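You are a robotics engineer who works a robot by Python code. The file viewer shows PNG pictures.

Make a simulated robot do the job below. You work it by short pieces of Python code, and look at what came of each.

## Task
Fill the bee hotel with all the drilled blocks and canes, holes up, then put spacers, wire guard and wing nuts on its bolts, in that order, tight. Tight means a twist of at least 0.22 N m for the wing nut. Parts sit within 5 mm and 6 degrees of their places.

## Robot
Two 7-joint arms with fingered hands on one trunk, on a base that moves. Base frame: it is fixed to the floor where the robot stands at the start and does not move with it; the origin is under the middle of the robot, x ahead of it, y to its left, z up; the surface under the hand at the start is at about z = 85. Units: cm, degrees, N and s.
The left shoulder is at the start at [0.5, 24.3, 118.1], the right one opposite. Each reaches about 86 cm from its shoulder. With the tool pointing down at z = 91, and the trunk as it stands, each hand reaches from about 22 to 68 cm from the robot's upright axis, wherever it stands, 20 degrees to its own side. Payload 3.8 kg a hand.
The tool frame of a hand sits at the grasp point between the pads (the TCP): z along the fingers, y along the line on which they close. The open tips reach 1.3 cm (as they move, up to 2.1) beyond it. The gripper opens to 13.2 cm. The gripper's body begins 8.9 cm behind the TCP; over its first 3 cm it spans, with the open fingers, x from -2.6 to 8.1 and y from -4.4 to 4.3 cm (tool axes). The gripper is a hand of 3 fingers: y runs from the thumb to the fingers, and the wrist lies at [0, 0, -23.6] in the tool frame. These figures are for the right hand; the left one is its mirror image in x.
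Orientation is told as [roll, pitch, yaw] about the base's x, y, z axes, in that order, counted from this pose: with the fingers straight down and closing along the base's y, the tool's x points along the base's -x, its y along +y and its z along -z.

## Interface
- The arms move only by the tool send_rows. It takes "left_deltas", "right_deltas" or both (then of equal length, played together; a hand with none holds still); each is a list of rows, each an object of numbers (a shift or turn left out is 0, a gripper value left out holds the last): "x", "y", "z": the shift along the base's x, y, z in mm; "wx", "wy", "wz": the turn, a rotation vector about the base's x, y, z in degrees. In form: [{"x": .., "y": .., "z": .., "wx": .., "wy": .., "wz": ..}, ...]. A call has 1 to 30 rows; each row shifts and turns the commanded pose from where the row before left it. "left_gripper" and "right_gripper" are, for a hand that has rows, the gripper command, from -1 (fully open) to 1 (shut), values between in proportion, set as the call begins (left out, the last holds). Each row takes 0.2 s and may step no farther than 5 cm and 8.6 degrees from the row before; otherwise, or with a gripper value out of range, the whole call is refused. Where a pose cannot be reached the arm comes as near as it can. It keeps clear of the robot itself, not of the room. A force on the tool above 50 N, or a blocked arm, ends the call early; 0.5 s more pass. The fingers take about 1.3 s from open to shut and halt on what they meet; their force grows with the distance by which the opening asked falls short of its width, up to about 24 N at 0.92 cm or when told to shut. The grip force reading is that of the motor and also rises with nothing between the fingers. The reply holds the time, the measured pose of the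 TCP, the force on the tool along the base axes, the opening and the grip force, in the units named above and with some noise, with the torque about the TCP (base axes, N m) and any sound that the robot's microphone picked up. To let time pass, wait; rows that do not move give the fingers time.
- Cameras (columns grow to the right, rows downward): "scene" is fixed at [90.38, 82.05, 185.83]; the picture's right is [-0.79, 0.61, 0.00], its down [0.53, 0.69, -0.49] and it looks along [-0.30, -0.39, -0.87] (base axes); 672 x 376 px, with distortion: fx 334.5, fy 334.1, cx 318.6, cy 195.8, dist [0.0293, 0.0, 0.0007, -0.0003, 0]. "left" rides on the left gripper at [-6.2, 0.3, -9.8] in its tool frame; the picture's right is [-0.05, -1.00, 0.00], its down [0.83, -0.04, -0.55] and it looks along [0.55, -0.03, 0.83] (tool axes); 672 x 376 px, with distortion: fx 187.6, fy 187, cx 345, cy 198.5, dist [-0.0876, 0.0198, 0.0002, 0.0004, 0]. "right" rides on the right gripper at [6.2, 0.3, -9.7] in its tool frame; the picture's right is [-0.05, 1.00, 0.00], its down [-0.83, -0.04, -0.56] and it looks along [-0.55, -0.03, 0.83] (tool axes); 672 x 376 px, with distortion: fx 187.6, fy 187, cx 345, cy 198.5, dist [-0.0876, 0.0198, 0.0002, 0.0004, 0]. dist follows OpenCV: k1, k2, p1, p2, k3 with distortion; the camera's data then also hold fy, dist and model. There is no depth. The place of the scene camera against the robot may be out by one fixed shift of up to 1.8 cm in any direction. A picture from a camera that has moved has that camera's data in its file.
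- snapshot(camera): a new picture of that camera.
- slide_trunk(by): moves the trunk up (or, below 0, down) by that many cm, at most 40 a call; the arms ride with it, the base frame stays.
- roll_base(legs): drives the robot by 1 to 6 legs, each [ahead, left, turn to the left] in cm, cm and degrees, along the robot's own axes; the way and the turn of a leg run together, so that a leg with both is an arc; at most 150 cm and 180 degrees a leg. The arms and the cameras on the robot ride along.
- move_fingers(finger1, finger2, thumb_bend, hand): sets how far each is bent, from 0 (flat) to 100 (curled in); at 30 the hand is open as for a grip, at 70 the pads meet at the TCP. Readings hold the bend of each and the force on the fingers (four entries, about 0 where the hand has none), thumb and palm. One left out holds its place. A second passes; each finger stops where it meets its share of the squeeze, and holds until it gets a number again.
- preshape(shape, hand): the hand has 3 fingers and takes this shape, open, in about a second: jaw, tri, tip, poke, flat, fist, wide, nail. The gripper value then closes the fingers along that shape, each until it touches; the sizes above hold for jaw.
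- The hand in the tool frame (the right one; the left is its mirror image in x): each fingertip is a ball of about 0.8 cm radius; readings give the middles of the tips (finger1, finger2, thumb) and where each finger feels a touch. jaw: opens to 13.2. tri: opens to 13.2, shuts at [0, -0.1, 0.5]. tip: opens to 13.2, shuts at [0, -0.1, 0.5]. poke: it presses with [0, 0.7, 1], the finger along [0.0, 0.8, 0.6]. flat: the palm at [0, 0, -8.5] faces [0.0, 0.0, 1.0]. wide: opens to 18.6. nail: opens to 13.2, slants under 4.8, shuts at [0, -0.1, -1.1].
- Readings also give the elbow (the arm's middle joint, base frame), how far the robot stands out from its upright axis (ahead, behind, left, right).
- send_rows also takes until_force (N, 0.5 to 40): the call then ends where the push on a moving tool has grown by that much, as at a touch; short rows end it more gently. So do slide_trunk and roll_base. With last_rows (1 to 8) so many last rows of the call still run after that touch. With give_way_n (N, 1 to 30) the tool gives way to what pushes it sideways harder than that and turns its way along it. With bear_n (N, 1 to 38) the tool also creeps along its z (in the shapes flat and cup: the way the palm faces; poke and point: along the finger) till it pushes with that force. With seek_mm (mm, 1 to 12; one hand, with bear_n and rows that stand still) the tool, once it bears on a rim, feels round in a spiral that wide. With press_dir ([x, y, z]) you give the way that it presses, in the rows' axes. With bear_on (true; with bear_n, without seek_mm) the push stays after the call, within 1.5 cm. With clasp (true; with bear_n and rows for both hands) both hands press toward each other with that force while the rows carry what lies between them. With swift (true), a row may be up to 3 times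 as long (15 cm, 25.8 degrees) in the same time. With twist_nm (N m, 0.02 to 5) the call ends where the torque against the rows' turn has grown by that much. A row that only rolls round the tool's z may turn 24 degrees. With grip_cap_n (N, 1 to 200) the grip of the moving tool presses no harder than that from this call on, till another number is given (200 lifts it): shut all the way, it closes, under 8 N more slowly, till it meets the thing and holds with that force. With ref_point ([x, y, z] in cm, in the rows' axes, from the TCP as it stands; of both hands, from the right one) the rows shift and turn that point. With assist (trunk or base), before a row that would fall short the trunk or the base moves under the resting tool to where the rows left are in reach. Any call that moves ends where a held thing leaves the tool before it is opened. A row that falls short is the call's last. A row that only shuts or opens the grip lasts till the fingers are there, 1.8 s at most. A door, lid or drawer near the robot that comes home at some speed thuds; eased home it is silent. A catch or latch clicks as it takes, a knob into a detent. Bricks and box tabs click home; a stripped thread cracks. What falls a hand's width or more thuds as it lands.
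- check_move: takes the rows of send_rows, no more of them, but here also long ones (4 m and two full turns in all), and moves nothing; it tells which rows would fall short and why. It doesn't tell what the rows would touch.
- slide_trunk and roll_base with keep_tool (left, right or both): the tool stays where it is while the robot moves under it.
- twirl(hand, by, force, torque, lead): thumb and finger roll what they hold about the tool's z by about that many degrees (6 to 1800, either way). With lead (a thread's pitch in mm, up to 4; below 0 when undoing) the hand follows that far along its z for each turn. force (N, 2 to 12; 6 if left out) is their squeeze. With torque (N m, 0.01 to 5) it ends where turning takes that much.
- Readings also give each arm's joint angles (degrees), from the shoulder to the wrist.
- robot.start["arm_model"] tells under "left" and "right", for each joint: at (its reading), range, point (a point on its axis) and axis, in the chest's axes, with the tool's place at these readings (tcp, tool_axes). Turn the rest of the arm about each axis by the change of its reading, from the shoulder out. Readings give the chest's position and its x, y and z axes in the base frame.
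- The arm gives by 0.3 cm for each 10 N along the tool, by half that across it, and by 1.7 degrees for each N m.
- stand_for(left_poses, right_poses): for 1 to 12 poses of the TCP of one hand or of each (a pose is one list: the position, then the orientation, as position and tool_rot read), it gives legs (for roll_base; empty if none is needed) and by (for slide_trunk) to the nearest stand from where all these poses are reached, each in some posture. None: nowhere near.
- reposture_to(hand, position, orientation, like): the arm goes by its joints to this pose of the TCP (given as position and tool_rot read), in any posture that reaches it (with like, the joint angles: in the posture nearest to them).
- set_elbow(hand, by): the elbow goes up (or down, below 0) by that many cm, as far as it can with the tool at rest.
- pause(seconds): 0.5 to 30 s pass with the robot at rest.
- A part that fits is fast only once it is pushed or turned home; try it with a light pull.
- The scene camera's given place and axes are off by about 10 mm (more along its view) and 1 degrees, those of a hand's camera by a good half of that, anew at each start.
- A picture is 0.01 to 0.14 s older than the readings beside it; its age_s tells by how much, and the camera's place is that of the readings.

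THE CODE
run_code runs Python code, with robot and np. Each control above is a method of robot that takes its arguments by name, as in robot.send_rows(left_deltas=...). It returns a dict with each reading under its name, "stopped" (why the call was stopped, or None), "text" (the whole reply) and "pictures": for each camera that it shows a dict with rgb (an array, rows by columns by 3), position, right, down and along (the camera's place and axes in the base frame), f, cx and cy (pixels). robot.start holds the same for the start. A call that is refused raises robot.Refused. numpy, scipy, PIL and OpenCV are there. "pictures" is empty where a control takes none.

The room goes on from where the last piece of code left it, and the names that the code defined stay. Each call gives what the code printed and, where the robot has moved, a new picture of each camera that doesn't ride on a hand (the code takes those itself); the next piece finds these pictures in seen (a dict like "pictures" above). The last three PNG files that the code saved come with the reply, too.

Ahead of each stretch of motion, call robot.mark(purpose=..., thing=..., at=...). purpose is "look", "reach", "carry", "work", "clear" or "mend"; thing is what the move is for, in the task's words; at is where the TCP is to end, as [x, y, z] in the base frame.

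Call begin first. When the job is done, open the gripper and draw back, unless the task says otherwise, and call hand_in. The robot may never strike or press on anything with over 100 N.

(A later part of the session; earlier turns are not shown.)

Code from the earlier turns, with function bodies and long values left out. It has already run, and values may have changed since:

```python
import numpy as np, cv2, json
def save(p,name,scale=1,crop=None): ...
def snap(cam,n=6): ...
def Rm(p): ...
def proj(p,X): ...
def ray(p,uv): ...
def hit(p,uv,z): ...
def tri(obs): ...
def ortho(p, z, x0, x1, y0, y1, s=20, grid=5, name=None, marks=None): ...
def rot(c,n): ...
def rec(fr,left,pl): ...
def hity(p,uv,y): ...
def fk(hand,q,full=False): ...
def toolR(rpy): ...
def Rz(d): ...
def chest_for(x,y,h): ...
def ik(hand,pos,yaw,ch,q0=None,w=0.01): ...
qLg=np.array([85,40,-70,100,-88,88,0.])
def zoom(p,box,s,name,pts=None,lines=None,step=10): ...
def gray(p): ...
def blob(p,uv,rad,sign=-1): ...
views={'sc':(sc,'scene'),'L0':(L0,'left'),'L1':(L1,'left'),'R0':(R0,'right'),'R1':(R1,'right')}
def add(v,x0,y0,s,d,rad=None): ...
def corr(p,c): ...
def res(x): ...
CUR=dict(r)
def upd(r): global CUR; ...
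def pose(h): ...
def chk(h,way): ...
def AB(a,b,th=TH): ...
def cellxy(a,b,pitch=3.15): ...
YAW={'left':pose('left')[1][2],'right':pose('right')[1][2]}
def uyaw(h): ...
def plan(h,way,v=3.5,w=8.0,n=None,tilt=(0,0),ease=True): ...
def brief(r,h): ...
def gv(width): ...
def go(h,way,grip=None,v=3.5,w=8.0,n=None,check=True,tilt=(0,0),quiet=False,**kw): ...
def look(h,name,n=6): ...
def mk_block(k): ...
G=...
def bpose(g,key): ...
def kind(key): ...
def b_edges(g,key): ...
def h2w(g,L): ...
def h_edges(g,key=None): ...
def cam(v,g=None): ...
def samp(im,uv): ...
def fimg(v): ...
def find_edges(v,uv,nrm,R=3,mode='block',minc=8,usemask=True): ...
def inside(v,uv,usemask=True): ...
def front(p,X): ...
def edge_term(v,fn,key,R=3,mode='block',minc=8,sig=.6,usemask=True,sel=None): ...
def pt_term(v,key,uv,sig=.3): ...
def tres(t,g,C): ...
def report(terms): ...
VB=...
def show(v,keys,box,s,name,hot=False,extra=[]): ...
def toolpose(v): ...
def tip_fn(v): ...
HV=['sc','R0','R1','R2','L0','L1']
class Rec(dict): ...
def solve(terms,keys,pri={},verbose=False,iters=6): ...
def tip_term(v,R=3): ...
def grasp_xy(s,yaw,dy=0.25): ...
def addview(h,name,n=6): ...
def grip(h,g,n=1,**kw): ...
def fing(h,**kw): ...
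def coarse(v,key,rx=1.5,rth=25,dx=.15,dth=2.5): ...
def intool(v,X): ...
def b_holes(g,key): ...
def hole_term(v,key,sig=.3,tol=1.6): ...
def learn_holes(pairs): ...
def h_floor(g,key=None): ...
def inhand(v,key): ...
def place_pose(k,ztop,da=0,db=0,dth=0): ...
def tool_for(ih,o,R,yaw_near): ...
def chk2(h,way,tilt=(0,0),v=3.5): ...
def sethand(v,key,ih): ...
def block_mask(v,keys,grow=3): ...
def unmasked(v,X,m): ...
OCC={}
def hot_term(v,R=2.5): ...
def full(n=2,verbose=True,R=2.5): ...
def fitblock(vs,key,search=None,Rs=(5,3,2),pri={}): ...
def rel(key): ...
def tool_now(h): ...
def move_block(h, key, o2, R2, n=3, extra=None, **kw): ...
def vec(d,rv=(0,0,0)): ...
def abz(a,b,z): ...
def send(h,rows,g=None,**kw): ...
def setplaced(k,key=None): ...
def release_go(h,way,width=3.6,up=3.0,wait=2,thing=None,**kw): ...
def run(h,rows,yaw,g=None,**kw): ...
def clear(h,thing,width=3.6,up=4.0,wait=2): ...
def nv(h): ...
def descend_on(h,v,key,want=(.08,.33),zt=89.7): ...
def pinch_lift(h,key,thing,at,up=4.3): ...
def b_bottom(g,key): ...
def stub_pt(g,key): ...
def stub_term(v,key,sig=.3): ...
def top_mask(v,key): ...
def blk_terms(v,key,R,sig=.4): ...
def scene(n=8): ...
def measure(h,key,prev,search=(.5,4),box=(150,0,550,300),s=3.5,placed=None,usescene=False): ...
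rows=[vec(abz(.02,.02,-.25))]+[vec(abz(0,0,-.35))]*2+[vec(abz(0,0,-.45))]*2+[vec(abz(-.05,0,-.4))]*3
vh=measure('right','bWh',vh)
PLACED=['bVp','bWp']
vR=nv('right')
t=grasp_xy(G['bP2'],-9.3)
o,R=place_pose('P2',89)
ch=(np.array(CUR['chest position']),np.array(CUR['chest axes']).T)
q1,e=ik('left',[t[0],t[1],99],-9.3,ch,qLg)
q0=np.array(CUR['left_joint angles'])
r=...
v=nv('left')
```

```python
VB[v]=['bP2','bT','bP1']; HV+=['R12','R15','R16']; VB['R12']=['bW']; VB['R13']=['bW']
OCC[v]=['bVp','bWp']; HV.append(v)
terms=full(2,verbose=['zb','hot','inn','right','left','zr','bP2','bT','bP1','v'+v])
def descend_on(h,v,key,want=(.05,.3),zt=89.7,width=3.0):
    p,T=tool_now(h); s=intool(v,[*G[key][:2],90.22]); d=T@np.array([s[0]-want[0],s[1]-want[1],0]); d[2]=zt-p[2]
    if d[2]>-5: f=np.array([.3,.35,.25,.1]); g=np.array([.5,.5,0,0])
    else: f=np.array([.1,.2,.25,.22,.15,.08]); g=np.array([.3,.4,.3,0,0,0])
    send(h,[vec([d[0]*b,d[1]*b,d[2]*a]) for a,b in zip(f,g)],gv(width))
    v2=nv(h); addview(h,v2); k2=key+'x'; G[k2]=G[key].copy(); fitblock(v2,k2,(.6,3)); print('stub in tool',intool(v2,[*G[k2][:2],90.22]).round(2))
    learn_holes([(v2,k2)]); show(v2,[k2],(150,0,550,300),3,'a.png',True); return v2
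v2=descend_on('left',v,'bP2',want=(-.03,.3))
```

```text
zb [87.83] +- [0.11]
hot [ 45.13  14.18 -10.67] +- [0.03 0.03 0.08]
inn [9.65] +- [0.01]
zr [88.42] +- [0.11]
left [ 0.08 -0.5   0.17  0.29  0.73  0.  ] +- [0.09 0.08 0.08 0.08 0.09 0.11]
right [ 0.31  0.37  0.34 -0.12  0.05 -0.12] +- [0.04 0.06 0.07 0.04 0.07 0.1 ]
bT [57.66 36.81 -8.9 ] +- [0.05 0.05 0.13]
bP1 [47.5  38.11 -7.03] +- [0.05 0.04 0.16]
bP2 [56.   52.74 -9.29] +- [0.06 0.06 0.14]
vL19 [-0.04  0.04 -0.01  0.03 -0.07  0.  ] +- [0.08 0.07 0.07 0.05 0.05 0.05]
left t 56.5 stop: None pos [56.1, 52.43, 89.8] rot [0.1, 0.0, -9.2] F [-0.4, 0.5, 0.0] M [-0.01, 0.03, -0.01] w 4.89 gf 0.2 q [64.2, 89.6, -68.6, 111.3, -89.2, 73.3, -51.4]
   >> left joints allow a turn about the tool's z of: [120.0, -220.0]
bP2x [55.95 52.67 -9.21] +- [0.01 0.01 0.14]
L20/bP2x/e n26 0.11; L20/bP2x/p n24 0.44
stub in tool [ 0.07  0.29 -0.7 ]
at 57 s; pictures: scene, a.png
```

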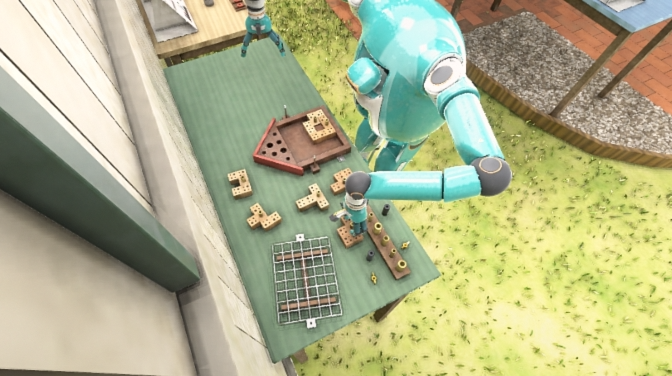

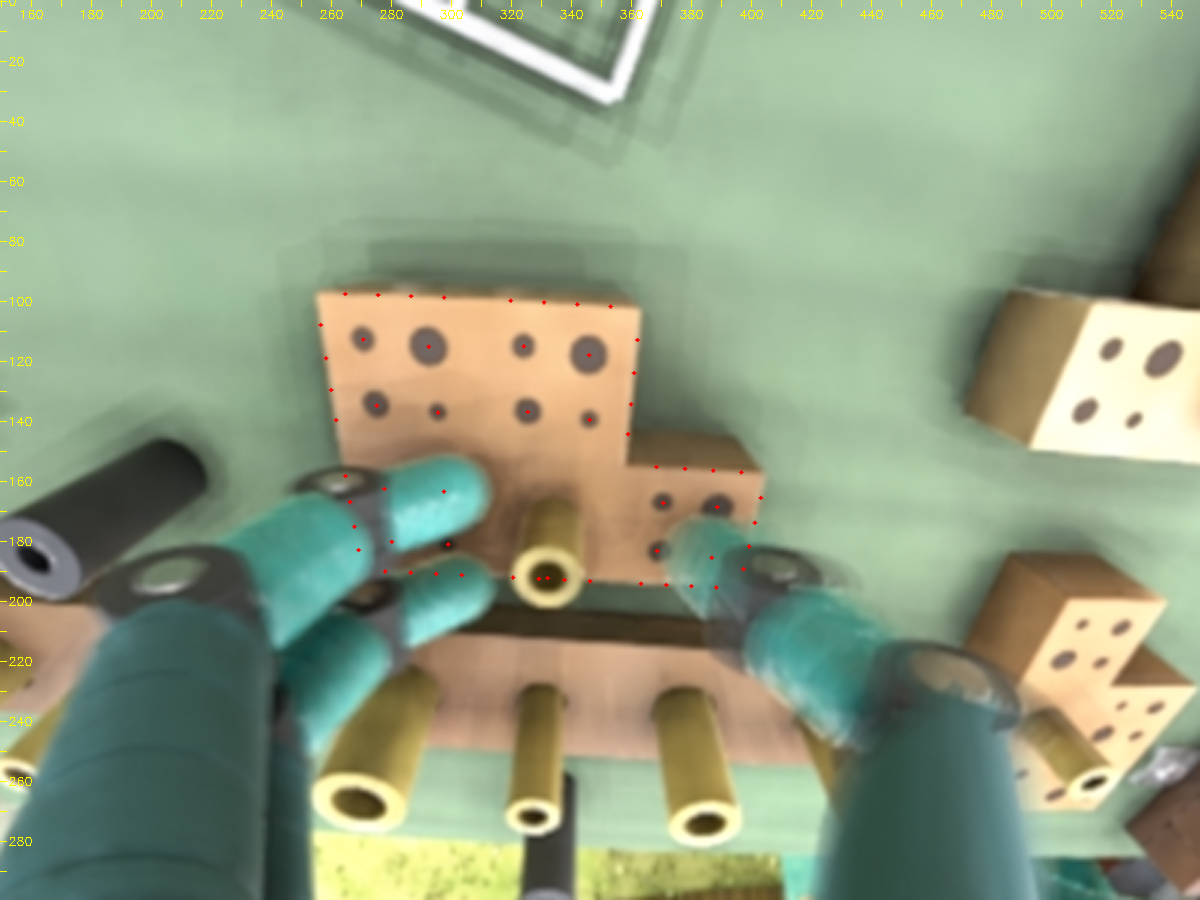

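```python
vh=pinch_lift('left','bP2x','P-shaped drilled block',[41.3,19.8,90.8],up=6.5)
w_,tl=tool_for(inhand(vh,'bP2h'),*place_pose('P2',92.3),79); print(np.round(w_,2),np.round(tl,2))
```

```text
left t 58.6 stop: None pos [56.08, 52.32, 89.55] rot [0.2, 0.0, -9.2] F [-0.7, 0.7, 0.0] M [0.02, -0.02, 0.0] w 0.42 gf 8.1 q [64.2, 89.5, -68.6, 111.4, -89.3, 73.4, -51.3]
   >> left joints allow a turn about the tool's z of: [120.0, -220.0]
   tips [[-1.21, 0.66, 0.49], [1.23, 0.82, 0.51], [0.04, -1.14, 0.43]] ff [4.3, 4.7, 0.0, 0.0, 5.7, 0.0]
left t 60.3 stop: None pos [56.06, 52.39, 96.17] rot [0.1, -0.1, -9.2] F [-0.2, 0.3, -1.6] M [-0.02, -0.01, -0.04] w 0.33 gf 7.7 q [69.2, 93.1, -64.2, 112.4, -83.0, 81.0, -52.6]
   >> left joints allow a turn about the tool's z of: [120.0, -220.0]
[[-1.21, 0.66, 0.49], [1.23, 0.82, 0.51], [0.04, -1.14, 0.43]] [5.1, 5.0, 0.0, 0.0, 5.7, 0.1]
bP2h [55.97 52.58 -8.67 94.54 -3.85  3.89] +- [0.01 0.01 0.15 0.03 0.3  0.44]
L21/bP2h/e n25 0.15; L21/bP2h/p n26 0.17; L21/bP2hb/e n4 0.15; L21/bP2hs/p n2 0.12
in hand [0.05 0.06 1.67]
[41.49 19.7  93.96 78.94] [4.03 3.88]
at 60 s; pictures: scene, a.png
```

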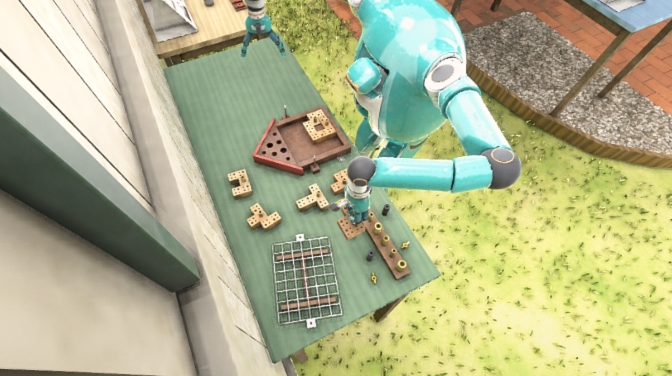

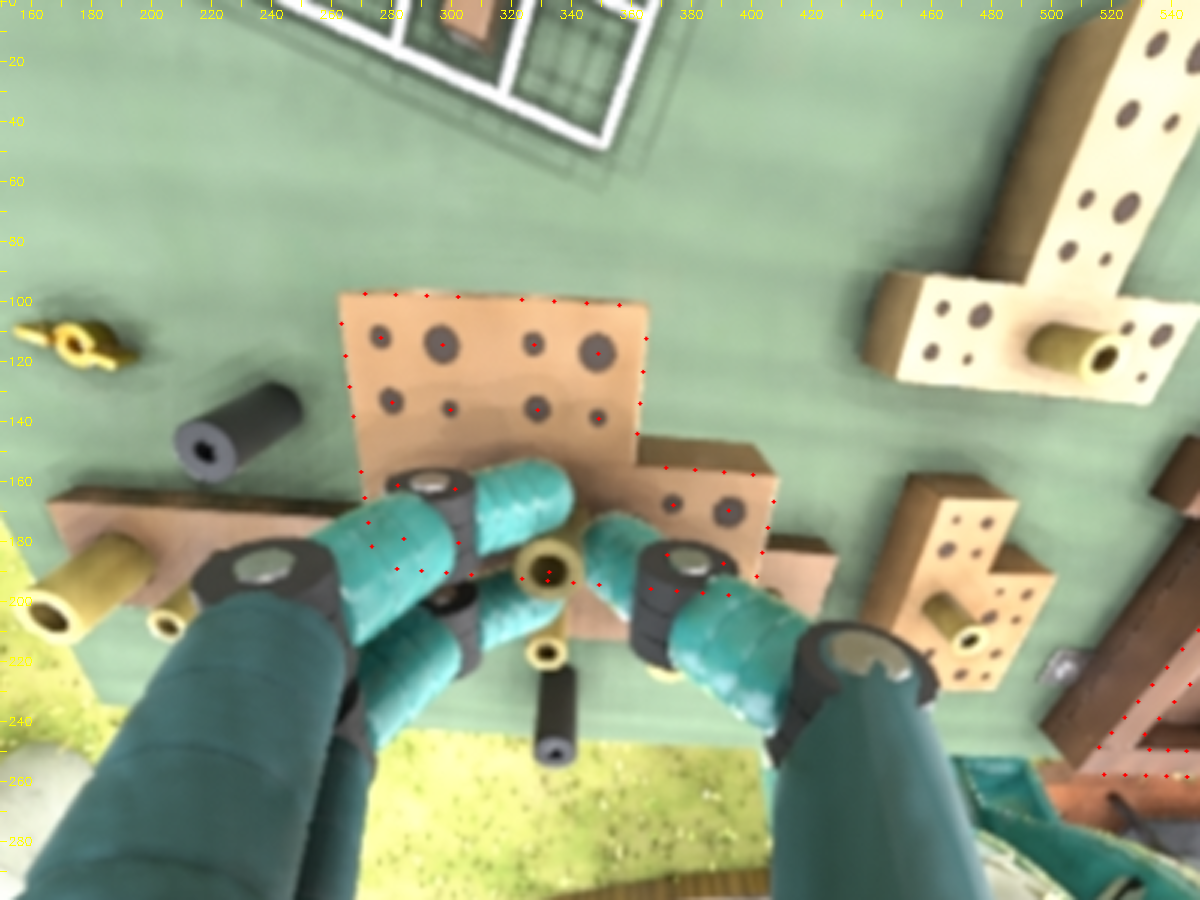

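```python
go('left',[[53,45,100.5,10],[46,29,101,58],[w_[0]+.3,w_[1]+.9,97.5,w_[3]-2],w_],tilt=tl)
print(CUR['left_fingertips'],CUR['left_finger forces'])
vh=measure('left','bP2h',vh)
```

```text
left t 63.4 stop: None pos [41.56, 19.76, 93.97] rot [4.5, -3.0, 78.6] F [0.0, -0.6, -0.7] M [-0.01, -0.02, 0.05] w 0.33 gf 8.1 q [91.6, 40.2, -77.3, 119.5, -86.6, 87.1, 96.9]
   >> left joints allow a turn about the tool's z of: [270.0, -70.0]
[[-1.21, 0.66, 0.49], [1.23, 0.82, 0.51], [0.01, -1.08, 0.32]] [5.1, 5.1, 0.0, 0.0, 5.8, 0.0]
bP2h [41.31 19.58 78.87 92.15 -0.67 -0.62] +- [0.01 0.01 0.18 0.04 0.48 0.32]
L22/bP2h/e n23 0.35; L22/bP2h/p n22 0.14; L22/bP2hb/e n3 0.15; L22/bP2hs/p n2 0.06
vL22 [-0.09 -0.   -0.04 -0.14 -0.07 -0.08] +- [0.07 0.08 0.06 0.03 0.03 0.02]
L22/hot/e n70 0.18; L22/bVp/p n8 0.38; L22/bWp/p n26 0.34
bP2h [41.18 19.71 78.73 92.13 -0.2  -0.59] +- [0.01 0.01 0.18 0.04 0.49 0.32]
L22/bP2h/e n17 0.23; L22/bP2h/p n22 0.08; L22/bP2hb/e n3 0.17; L22/bP2hs/p n2 0.05
bP2h off a,b: [-0.11 -0.09] ztop 92.13 tilt/yaw [-0.1 -0.6 -0.6]
at 63 s; pictures: scene, a.png
```

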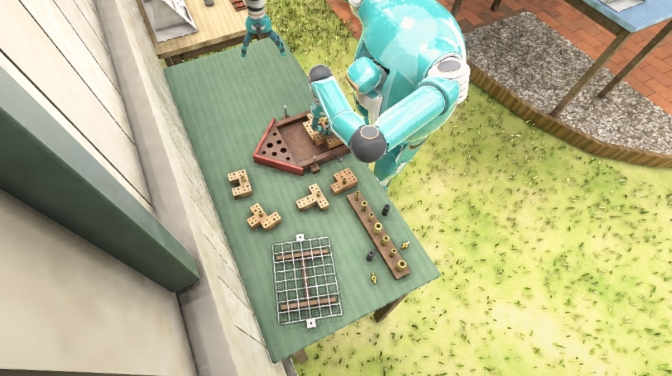

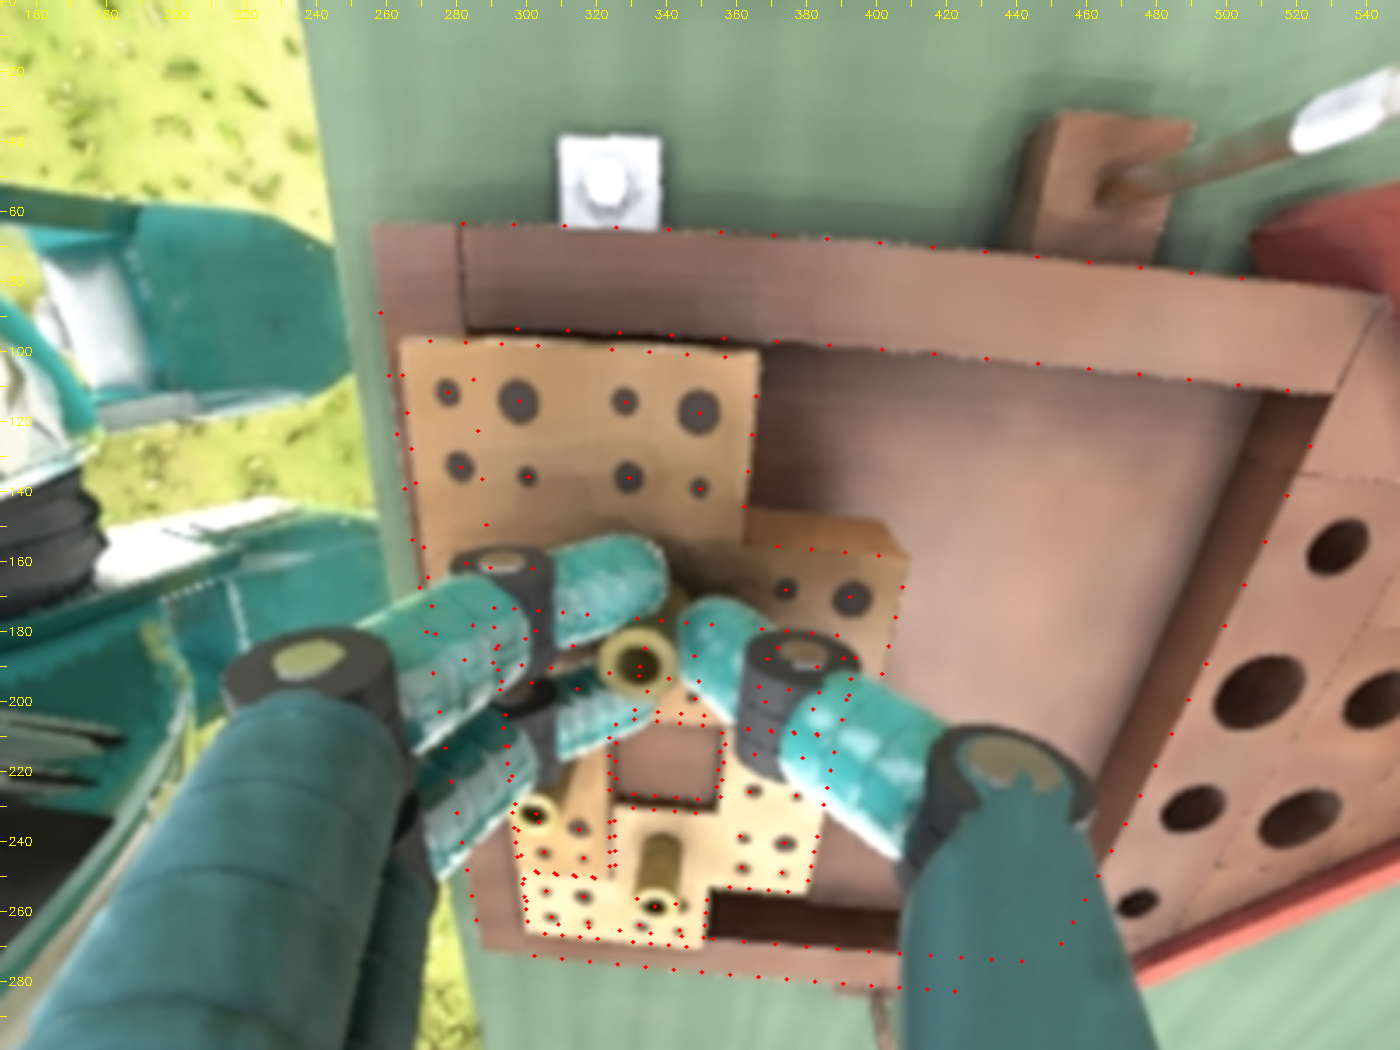

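```python
def fitplaced(vs,key,Rs=(3,2)):
    pri={key:(np.array([*G[key][:3],89.0,0,0]),np.array([1,1,5,.02,.1,.1]))}
    for R in Rs:
        tt=[hole_term(v,key,.4,R) for v in vs]; solve(tt,[key],pri)
    report(tt); rel(key)
fitplaced(['R17'],'bVp'); 
HV+=[vh,'R17']; terms=full(1,verbose=['zb','hot','inn','right','left','zr','v'+vh,'vR17'])
fitplaced(['R17'],'bVp'); fitplaced([vh],'bWp'); fitblock(vh,'bP2h'); rel('bP2h')
```

```text
R17/bVp/p n32 0.14
bVp off a,b: [-0.07  0.  ] ztop 89.02 tilt/yaw [ 0.  -0.   0.2]
zb [87.81] +- [0.11]
hot [ 45.16  14.18 -10.71] +- [0.03 0.03 0.07]
inn [9.65] +- [0.01]
zr [88.4] +- [0.11]
left [ 0.05 -0.48  0.15  0.28  0.68 -0.02] +- [0.08 0.08 0.08 0.06 0.08 0.1 ]
right [ 0.31  0.39  0.31 -0.12  0.04 -0.08] +- [0.04 0.05 0.06 0.03 0.07 0.1 ]
vR17 [ 0.01  0.04  0.01 -0.09 -0.02  0.09] +- [0.07 0.08 0.07 0.04 0.04 0.03]
vL22 [-0.03  0.02  0.   -0.05 -0.04 -0.05] +- [0.09 0.09 0.08 0.06 0.06 0.05]
R17/bVp/p n32 0.14
bVp off a,b: [0.01 0.02] ztop 89.01 tilt/yaw [ 0.  -0.   0.2]
L22/bWp/p n28 0.17
bWp off a,b: [0.11 0.01] ztop 89.01 tilt/yaw [-0.   0.   0.1]
bP2h [41.25 19.71 78.71 92.12 -0.17 -0.57] +- [0.01 0.01 0.18 0.04 0.49 0.32]
L22/bP2h/e n19 0.31; L22/bP2h/p n22 0.10; L22/bP2hb/e n3 0.22; L22/bP2hs/p n2 0.06
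bP2h off a,b: [-0.07 -0.09] ztop 92.12 tilt/yaw [-0.1 -0.6 -0.6]
at 63 s; pictures: none, as the robot has not moved
```

```python
down=[vec(abz(0,0,-.25))]+[vec(abz(0,0,-.35))]*2+[vec(abz(0,0,-.45))]*2+[vec(abz(-.06,0,-.4))]*3
move_block('left','bP2h',*place_pose('P2',91.95,.14,.02),n=2,extra=down,until_force=2.5)
vh=measure('left','bP2h',vh)
```

```text
left t 65.8 stop: None pos [41.59, 19.74, 90.79] rot [4.9, -3.0, 79.0] F [0.6, 0.2, 1.3] M [-0.02, 0.01, -0.08] w 0.33 gf 8.5 q [88.7, 38.9, -79.9, 118.2, -90.4, 85.3, 96.6]
   >> left joints allow a turn about the tool's z of: [260.0, -70.0]
bP2h [41.41 19.59 79.23 89.08  0.14  0.45] +- [0.01 0.01 0.16 0.04 0.47 0.31]
L23/bP2h/e n24 0.19; L23/bP2h/p n22 0.10; L23/bP2hb/e n4 0.03; L23/bP2hs/p n2 0.04
vL23 [-0.07  0.05 -0.   -0.1  -0.18 -0.01] +- [0.07 0.07 0.06 0.03 0.02 0.01]
L23/hot/e n64 0.20; L23/bVp/p n14 0.26; L23/bWp/p n28 0.18
bP2h [41.32 19.77 79.28 89.06 -0.43  0.66] +- [0.01 0.01 0.16 0.04 0.46 0.31]
L23/bP2h/e n26 0.25; L23/bP2h/p n20 0.15; L23/bP2hb/e n4 0.44; L23/bP2hs/p n2 0.04
bP2h off a,b: [-0.01 -0.02] ztop 89.06 tilt/yaw [-0.5  0.6 -0. ]
at 66 s; pictures: scene, a.png
```

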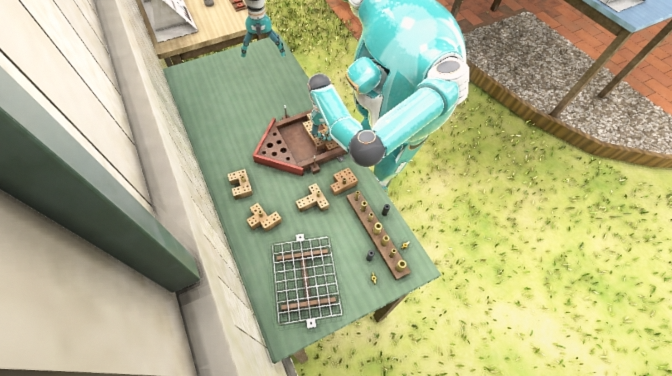

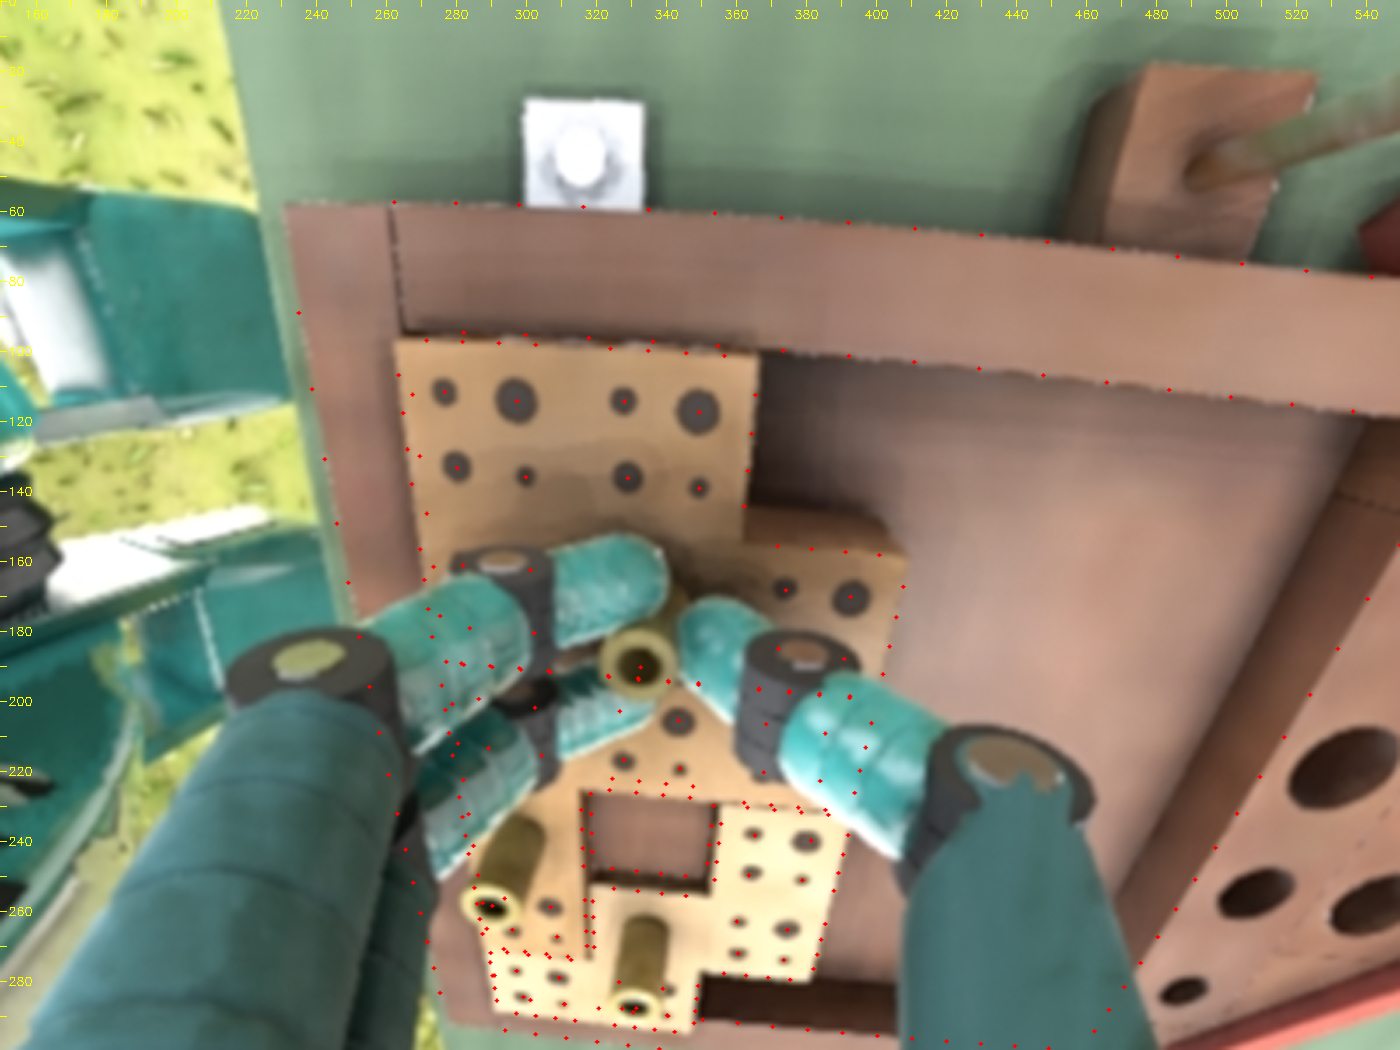

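```python
setplaced('P2'); PLACED=['bVp','bWp','bP2p']
clear('left','P-shaped drilled block',up=4.5)
t=grasp_xy(G['bT'],-9,.3)
robot.mark(purpose='reach',thing='T-shaped drilled block',at=[t[0],t[1],89.7])
go('left',[[47,26,99,50],[55,34.5,97.5,5],[t[0],t[1],93.5,-9]])
v=nv('left'); addview('left',v); G['bT2']=G['bT'].copy(); fitblock(v,'bT2',(1,6)); print(G['bT'],intool(v,[*G['bT2'][:2],90.22])); show(v,['bT2','bP1'],(150,0,672,300),3,'a.png',True);
```

```text
left t 67.9 stop: None pos [41.54, 19.77, 95.39] rot [4.8, -3.2, 78.9] F [-0.4, -0.2, -0.9] M [0.01, 0.04, 0.01] w 3.6 gf 0.0 q [92.6, 40.7, -75.7, 119.2, -84.4, 88.4, 96.8]
   >> left joints allow a turn about the tool's z of: [270.0, -70.0]
left t 70.7 stop: None pos [57.84, 36.52, 93.36] rot [0.3, 0.1, -8.6] F [-0.1, 0.0, 0.1] M [-0.02, 0.0, 0.03] w 3.6 gf 0.1 q [78.6, 67.7, -69.9, 108.5, -90.3, 84.9, -30.5]
   >> left joints allow a turn about the tool's z of: [140.0, -200.0]
bT2 [57.59 36.75 -8.76] +- [0.01 0.01 0.13]
L24/bT2/e n39 0.35; L24/bT2/p n30 0.61
[57.70439366 36.80612277 -8.92528762] [0.04735916 0.28583098 3.11756483]
at 71 s; pictures: scene, a.png
```

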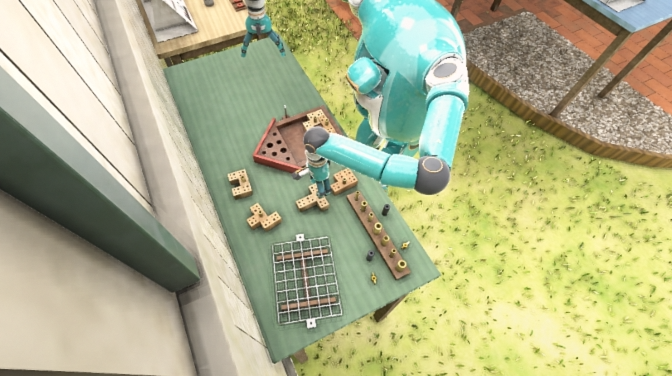

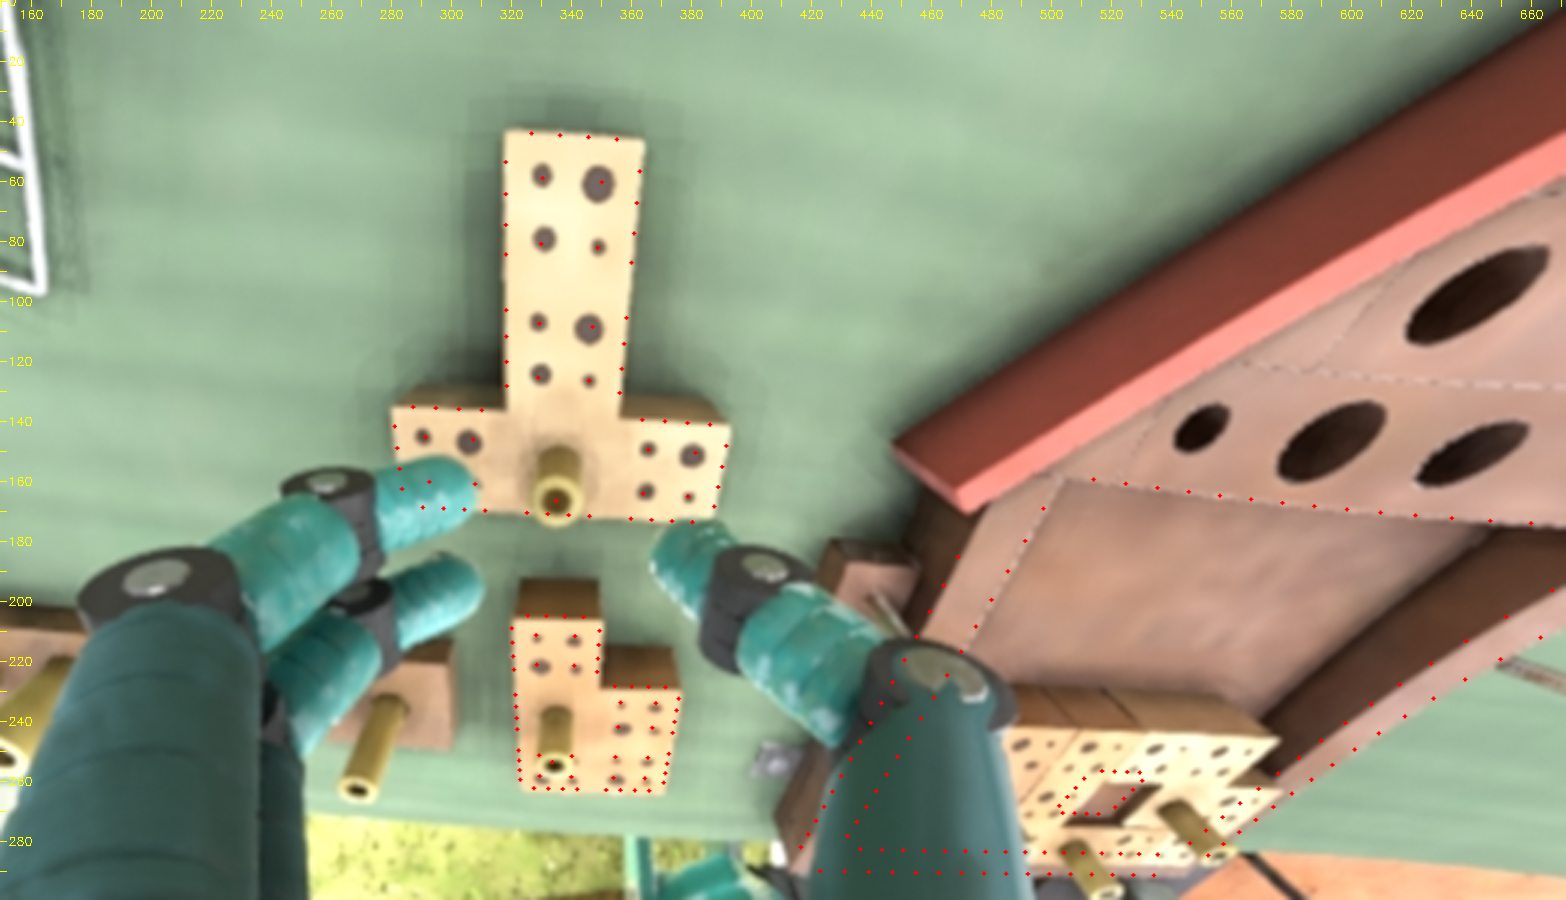

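```python
v2=descend_on('left',v,'bT2',want=(.03,.25))
vh=pinch_lift('left','bT2x','T-shaped drilled block',[45.3,6,90.8],up=6.5)
w_,tl=tool_for(inhand(vh,'bTh'),*place_pose('T',92.3,.1,.1),79); print(np.round(w_,2),np.round(tl,2))
```

```text
left t 71.8 stop: None pos [57.75, 36.64, 89.71] rot [0.5, 0.2, -8.5] F [0.4, 0.1, 0.4] M [0.01, 0.01, -0.01] w 3.03 gf 0.0 q [75.2, 66.2, -71.5, 107.7, -94.1, 81.7, -30.3]
   >> left joints allow a turn about the tool's z of: [140.0, -200.0]
bT2x [57.71 36.93 -8.93] +- [0.01 0.01 0.13]
L25/bT2x/e n32 0.13; L25/bT2x/p n14 0.27
stub in tool [-0.04  0.19 -0.66]
left t 73.3 stop: None pos [57.77, 36.64, 89.76] rot [0.5, 0.1, -8.5] F [-0.3, 0.2, 0.0] M [0.02, -0.01, -0.05] w 0.36 gf 5.4 q [75.3, 66.3, -71.5, 107.7, -94.1, 81.7, -30.3]
   >> left joints allow a turn about the tool's z of: [140.0, -200.0]
   tips [[-1.23, 0.92, 0.46], [1.2, 0.98, 0.48], [0.03, -1.2, 0.42]] ff [1.1, 1.7, 0.0, 0.0, 2.3, 0.1]
left t 75.0 stop: None pos [57.75, 36.46, 96.31] rot [0.3, 0.1, -8.5] F [0.0, 0.5, -0.6] M [0.03, -0.02, -0.01] w 0.35 gf 7.7 q [81.6, 69.0, -68.9, 108.9, -87.2, 87.3, -30.5]
   >> left joints allow a turn about the tool's z of: [140.0, -200.0]
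[[-1.23, 0.92, 0.46], [1.16, 0.85, 0.58], [-0.07, -0.84, 0.3]] [5.4, 6.0, 0.0, 0.0, 6.9, 0.0]
bTh [57.87 36.88 -9.49 94.44 -2.61  3.75] +- [0.01 0.01 0.11 0.03 0.3  0.33]
L26/bTh/e n33 0.18; L26/bTh/p n26 0.07; L26/bThb/e n7 0.11; L26/bThs/p n2 0.07
in hand [-0.01  0.25  1.73]
[45.69  5.94 94.01 80.35] [3.67 2.94]
at 75 s; pictures: scene, a.png
```

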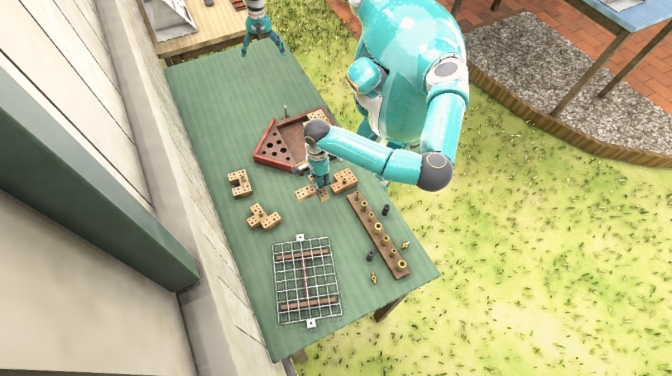

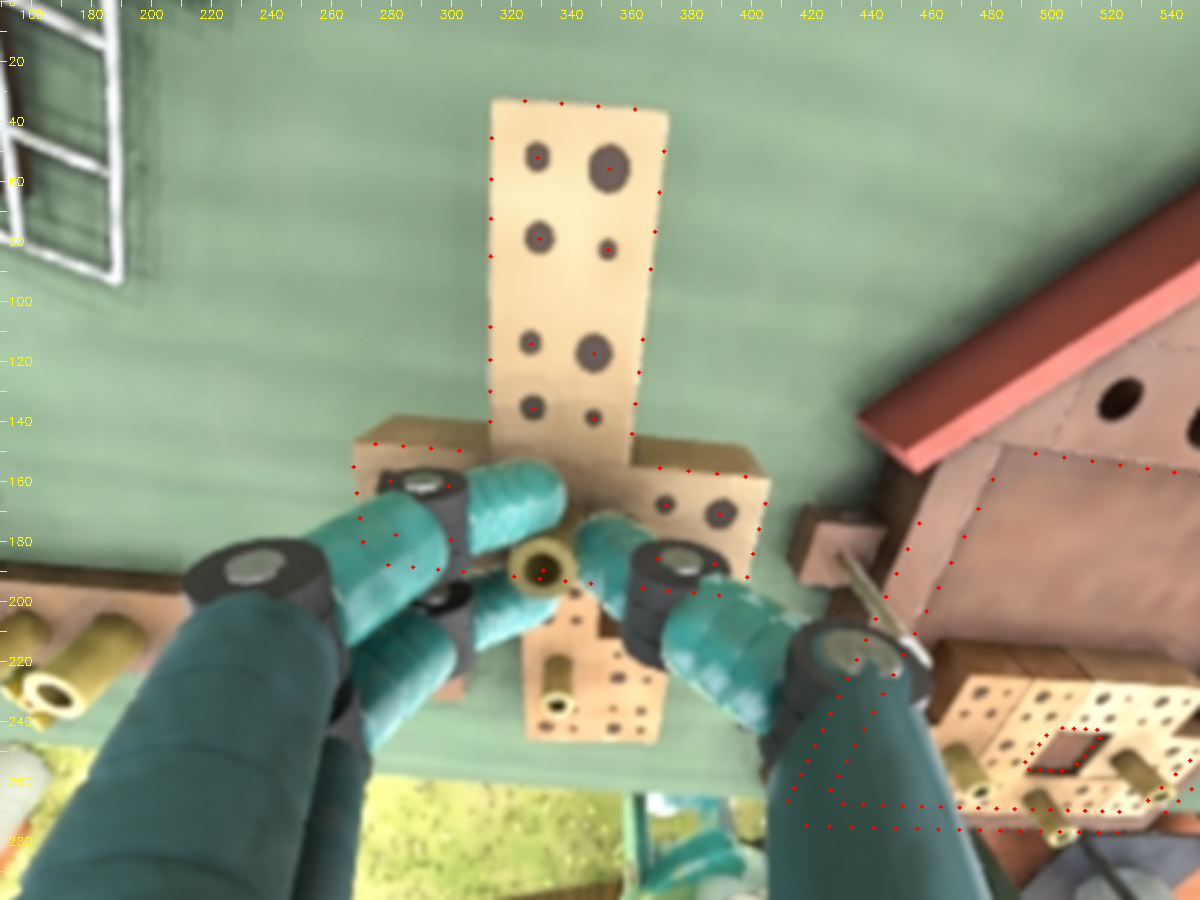

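```python
go('left',[[55.5,32,100.5,5],[49,16,101,58],[w_[0]+.4,w_[1]+1.2,97.8,w_[3]-2],w_],tilt=tl)
print(CUR['left_fingertips'],CUR['left_finger forces'])
vh=measure('left','bTh',vh)
```

```text
left t 78.2 stop: None pos [45.65, 6.06, 93.97] rot [3.5, -3.0, 80.3] F [-0.3, -0.2, -1.4] M [-0.01, 0.02, 0.01] w 0.37 gf 8.0 q [99.1, 18.2, -79.1, 86.9, -84.7, 87.1, 89.0]
   >> left joints allow a turn about the tool's z of: [260.0, -80.0]
[[-1.18, 0.78, 0.5], [1.16, 0.85, 0.58], [-0.07, -0.84, 0.3]] [5.5, 6.1, 0.0, 0.0, 6.9, 0.1]
bTh [45.39  5.98 79.49 92.11 -0.34 -0.51] +- [0.01 0.01 0.11 0.03 0.34 0.33]
L27/bTh/e n32 0.15; L27/bTh/p n24 0.12; L27/bThb/e n7 0.23; L27/bThs/p n2 0.16
vL27 [ 0.    0.12  0.09 -0.09 -0.03  0.02] +- [0.09 0.08 0.08 0.03 0.03 0.02]
L27/hot/e n19 0.24; L27/bVp/p n22 0.29; L27/bWp/p n26 0.49
bTh [45.27  6.01 79.51 92.08 -0.27 -0.39] +- [0.01 0.01 0.11 0.03 0.34 0.33]
L27/bTh/e n31 0.15; L27/bTh/p n24 0.12; L27/bThb/e n7 0.17; L27/bThs/p n2 0.16
bTh off a,b: [ 0.02 -0.01] ztop 92.08 tilt/yaw [-0.2 -0.4  0.2]
at 78 s; pictures: scene, a.png
```

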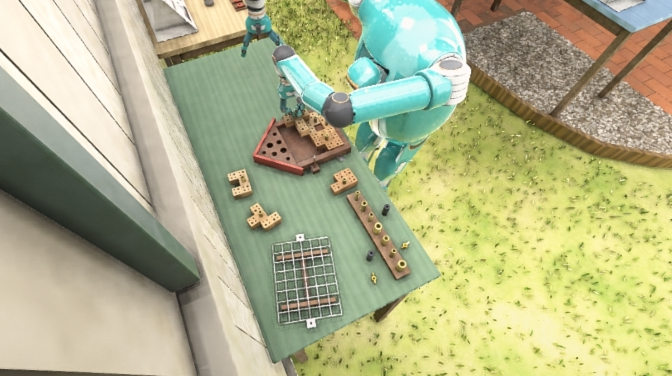

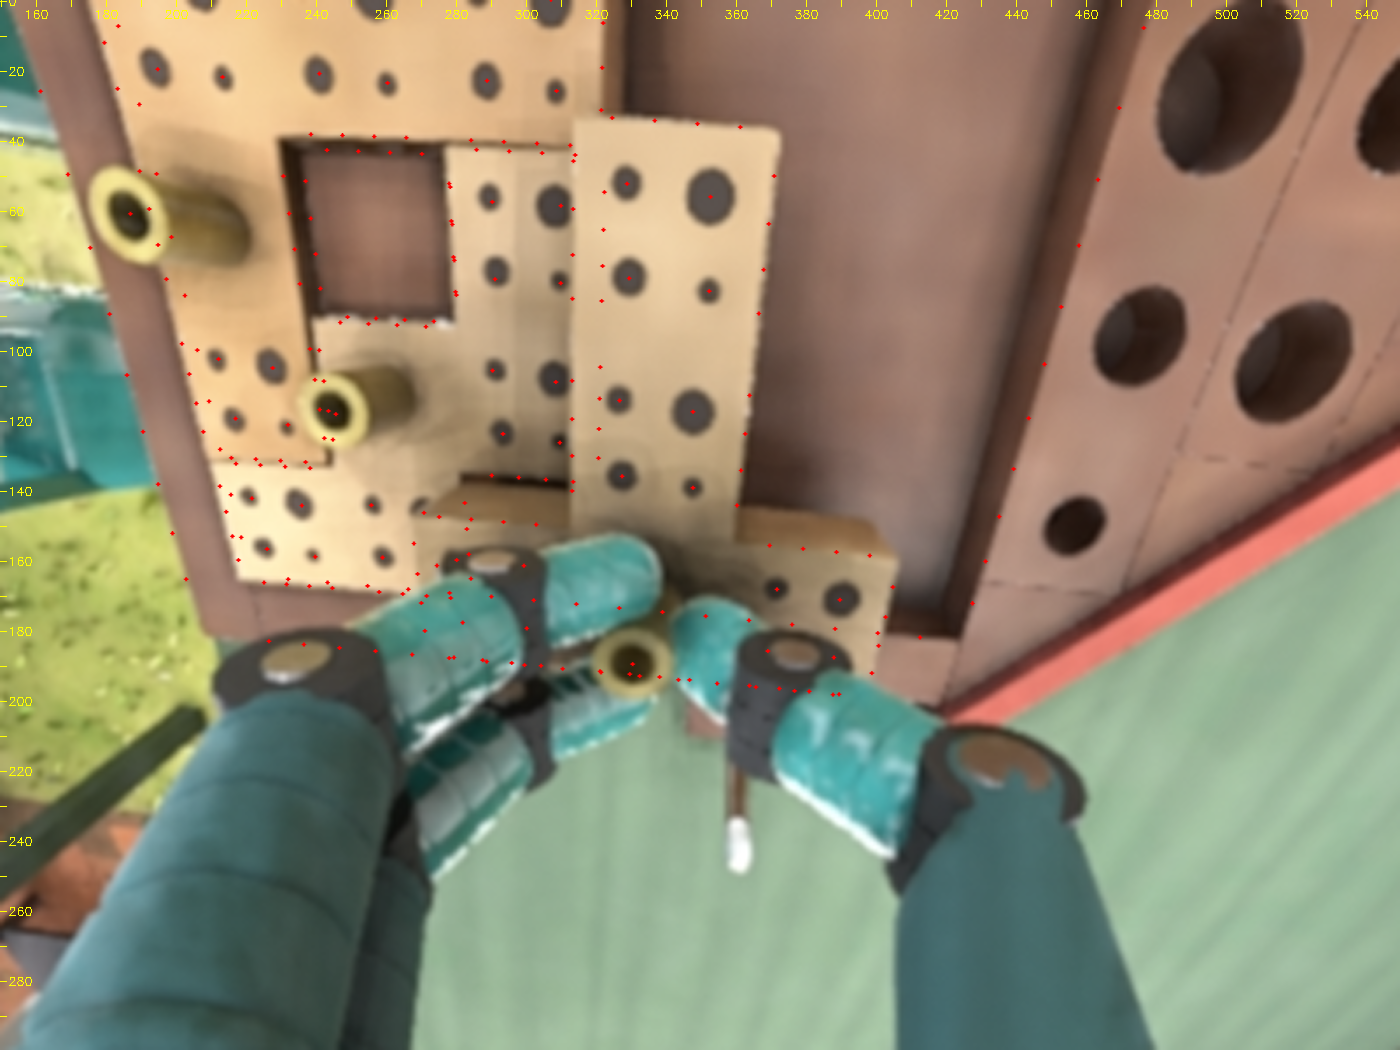

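```python
down=[vec(abz(0,0,-.25))]+[vec(abz(0,0,-.35))]*2+[vec(abz(0,0,-.45))]*2+[vec(abz(-.09,0,-.4))]*3
move_block('left','bTh',*place_pose('T',91.95,.22,0.0),n=2,extra=down,until_force=2.5)
vh=measure('left','bTh',vh)
```

```text
left t 80.7 stop: None pos [45.56, 6.01, 90.86] rot [3.8, -3.1, 80.1] F [0.0, 0.1, 1.6] M [-0.01, 0.03, 0.01] w 0.4 gf 8.1 q [96.5, 16.9, -81.3, 85.7, -86.9, 84.9, 88.3]
   >> left joints allow a turn about the tool's z of: [260.0, -80.0]
bTh [45.34  5.99 79.18 89.03 -0.4  -0.59] +- [0.01 0.01 0.11 0.03 0.36 0.29]
L28/bTh/e n32 0.47; L28/bTh/p n24 0.13; L28/bThb/e n6 0.33; L28/bThs/p n2 0.11
vL28 [ 0.01  0.1   0.09 -0.11 -0.04  0.07] +- [0.09 0.08 0.08 0.03 0.02 0.02]
L28/hot/e n19 0.18; L28/bVp/p n6 0.25; L28/bWp/p n28 0.41
bTh [45.2   6.   79.21 88.96 -0.4  -0.46] +- [0.01 0.01 0.11 0.03 0.36 0.3 ]
L28/bTh/e n32 0.49; L28/bTh/p n24 0.13; L28/bThb/e n6 0.29; L28/bThs/p n2 0.18
bTh off a,b: [-0.04 -0.04] ztop 88.96 tilt/yaw [-0.3 -0.5 -0.1]
at 81 s; pictures: scene, a.png
```

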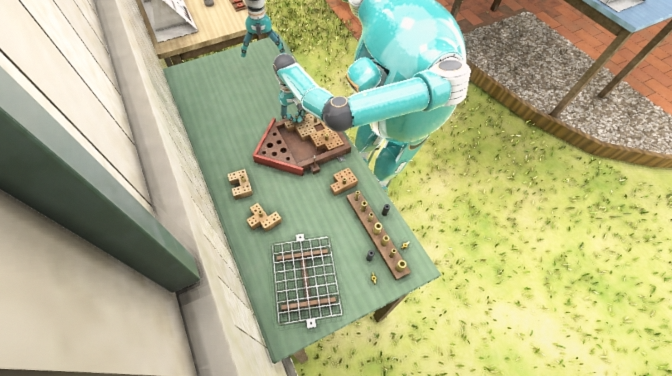

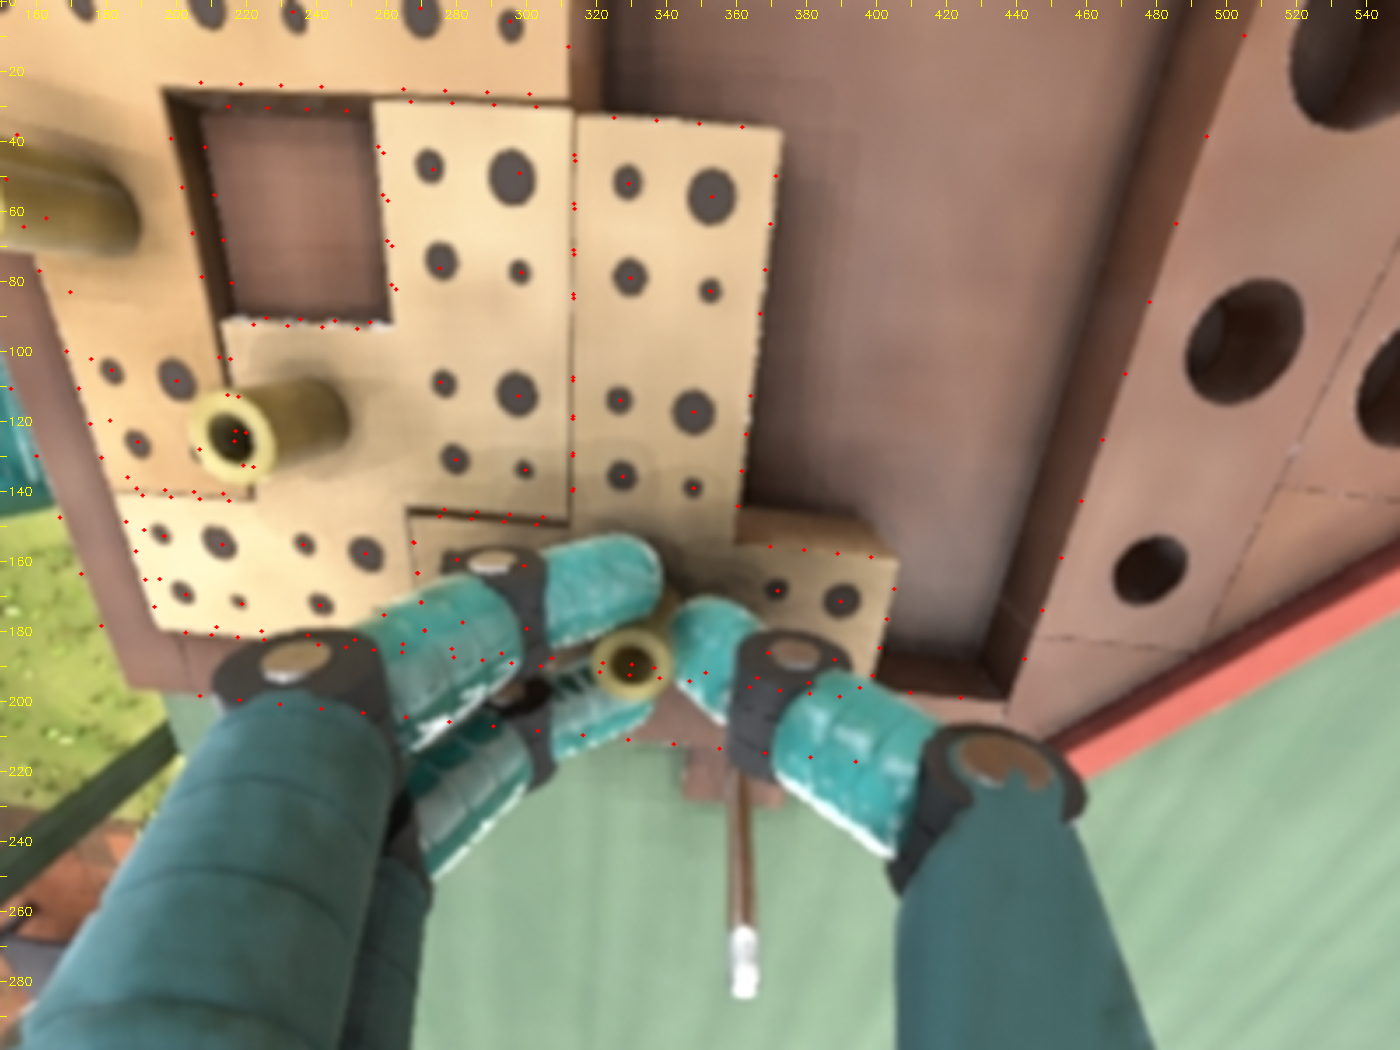

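```python
setplaced('T'); PLACED=['bVp','bWp','bP2p','bTp']
clear('left','T-shaped drilled block',up=4.5)
t=grasp_xy(G['bP1'],160,.25)
robot.mark(purpose='reach',thing='second P-shaped drilled block',at=[t[0],t[1],89.7])
go('left',[[46,14,98.5,100],[47,33,98.5,148],[t[0],t[1],93.8,160]])
v=nv('left'); addview('left',v); G['bP1b']=G['bP1'].copy(); fitblock(v,'bP1b',(1,6)); print(G['bP1'],intool(v,[*G['bP1b'][:2],90.22])); show(v,['bP1b'],(50,0,672,376),2.4,'a.png',True);
```

```text
left t 82.7 stop: None pos [45.57, 6.11, 95.2] rot [3.7, -3.2, 80.2] F [0.5, 0.0, 0.3] M [-0.02, -0.01, 0.01] w 3.54 gf 0.1 q [100.2, 18.6, -78.1, 86.8, -83.2, 88.3, 88.7]
   >> left joints allow a turn about the tool's z of: [260.0, -80.0]
left t 85.8 stop: None pos [47.67, 38.32, 93.96] rot [0.3, -0.2, 159.9] F [0.9, 0.7, 0.4] M [0.0, -0.01, -0.01] w 3.54 gf 0.1 q [84.2, 79.4, -79.2, 131.7, -89.0, 77.2, 150.8]
   >> left joints allow a turn about the tool's z of: [320.0, -20.0]
bP1b [47.72 37.92 -6.88] +- [0.01 0.01 0.15]
L29/bP1b/e n34 0.14; L29/bP1b/p n30 0.47
[47.54332894 38.11588741 -7.06045493] [-0.22085766  0.1460701   3.56879971]
at 86 s; pictures: scene, a.png
```

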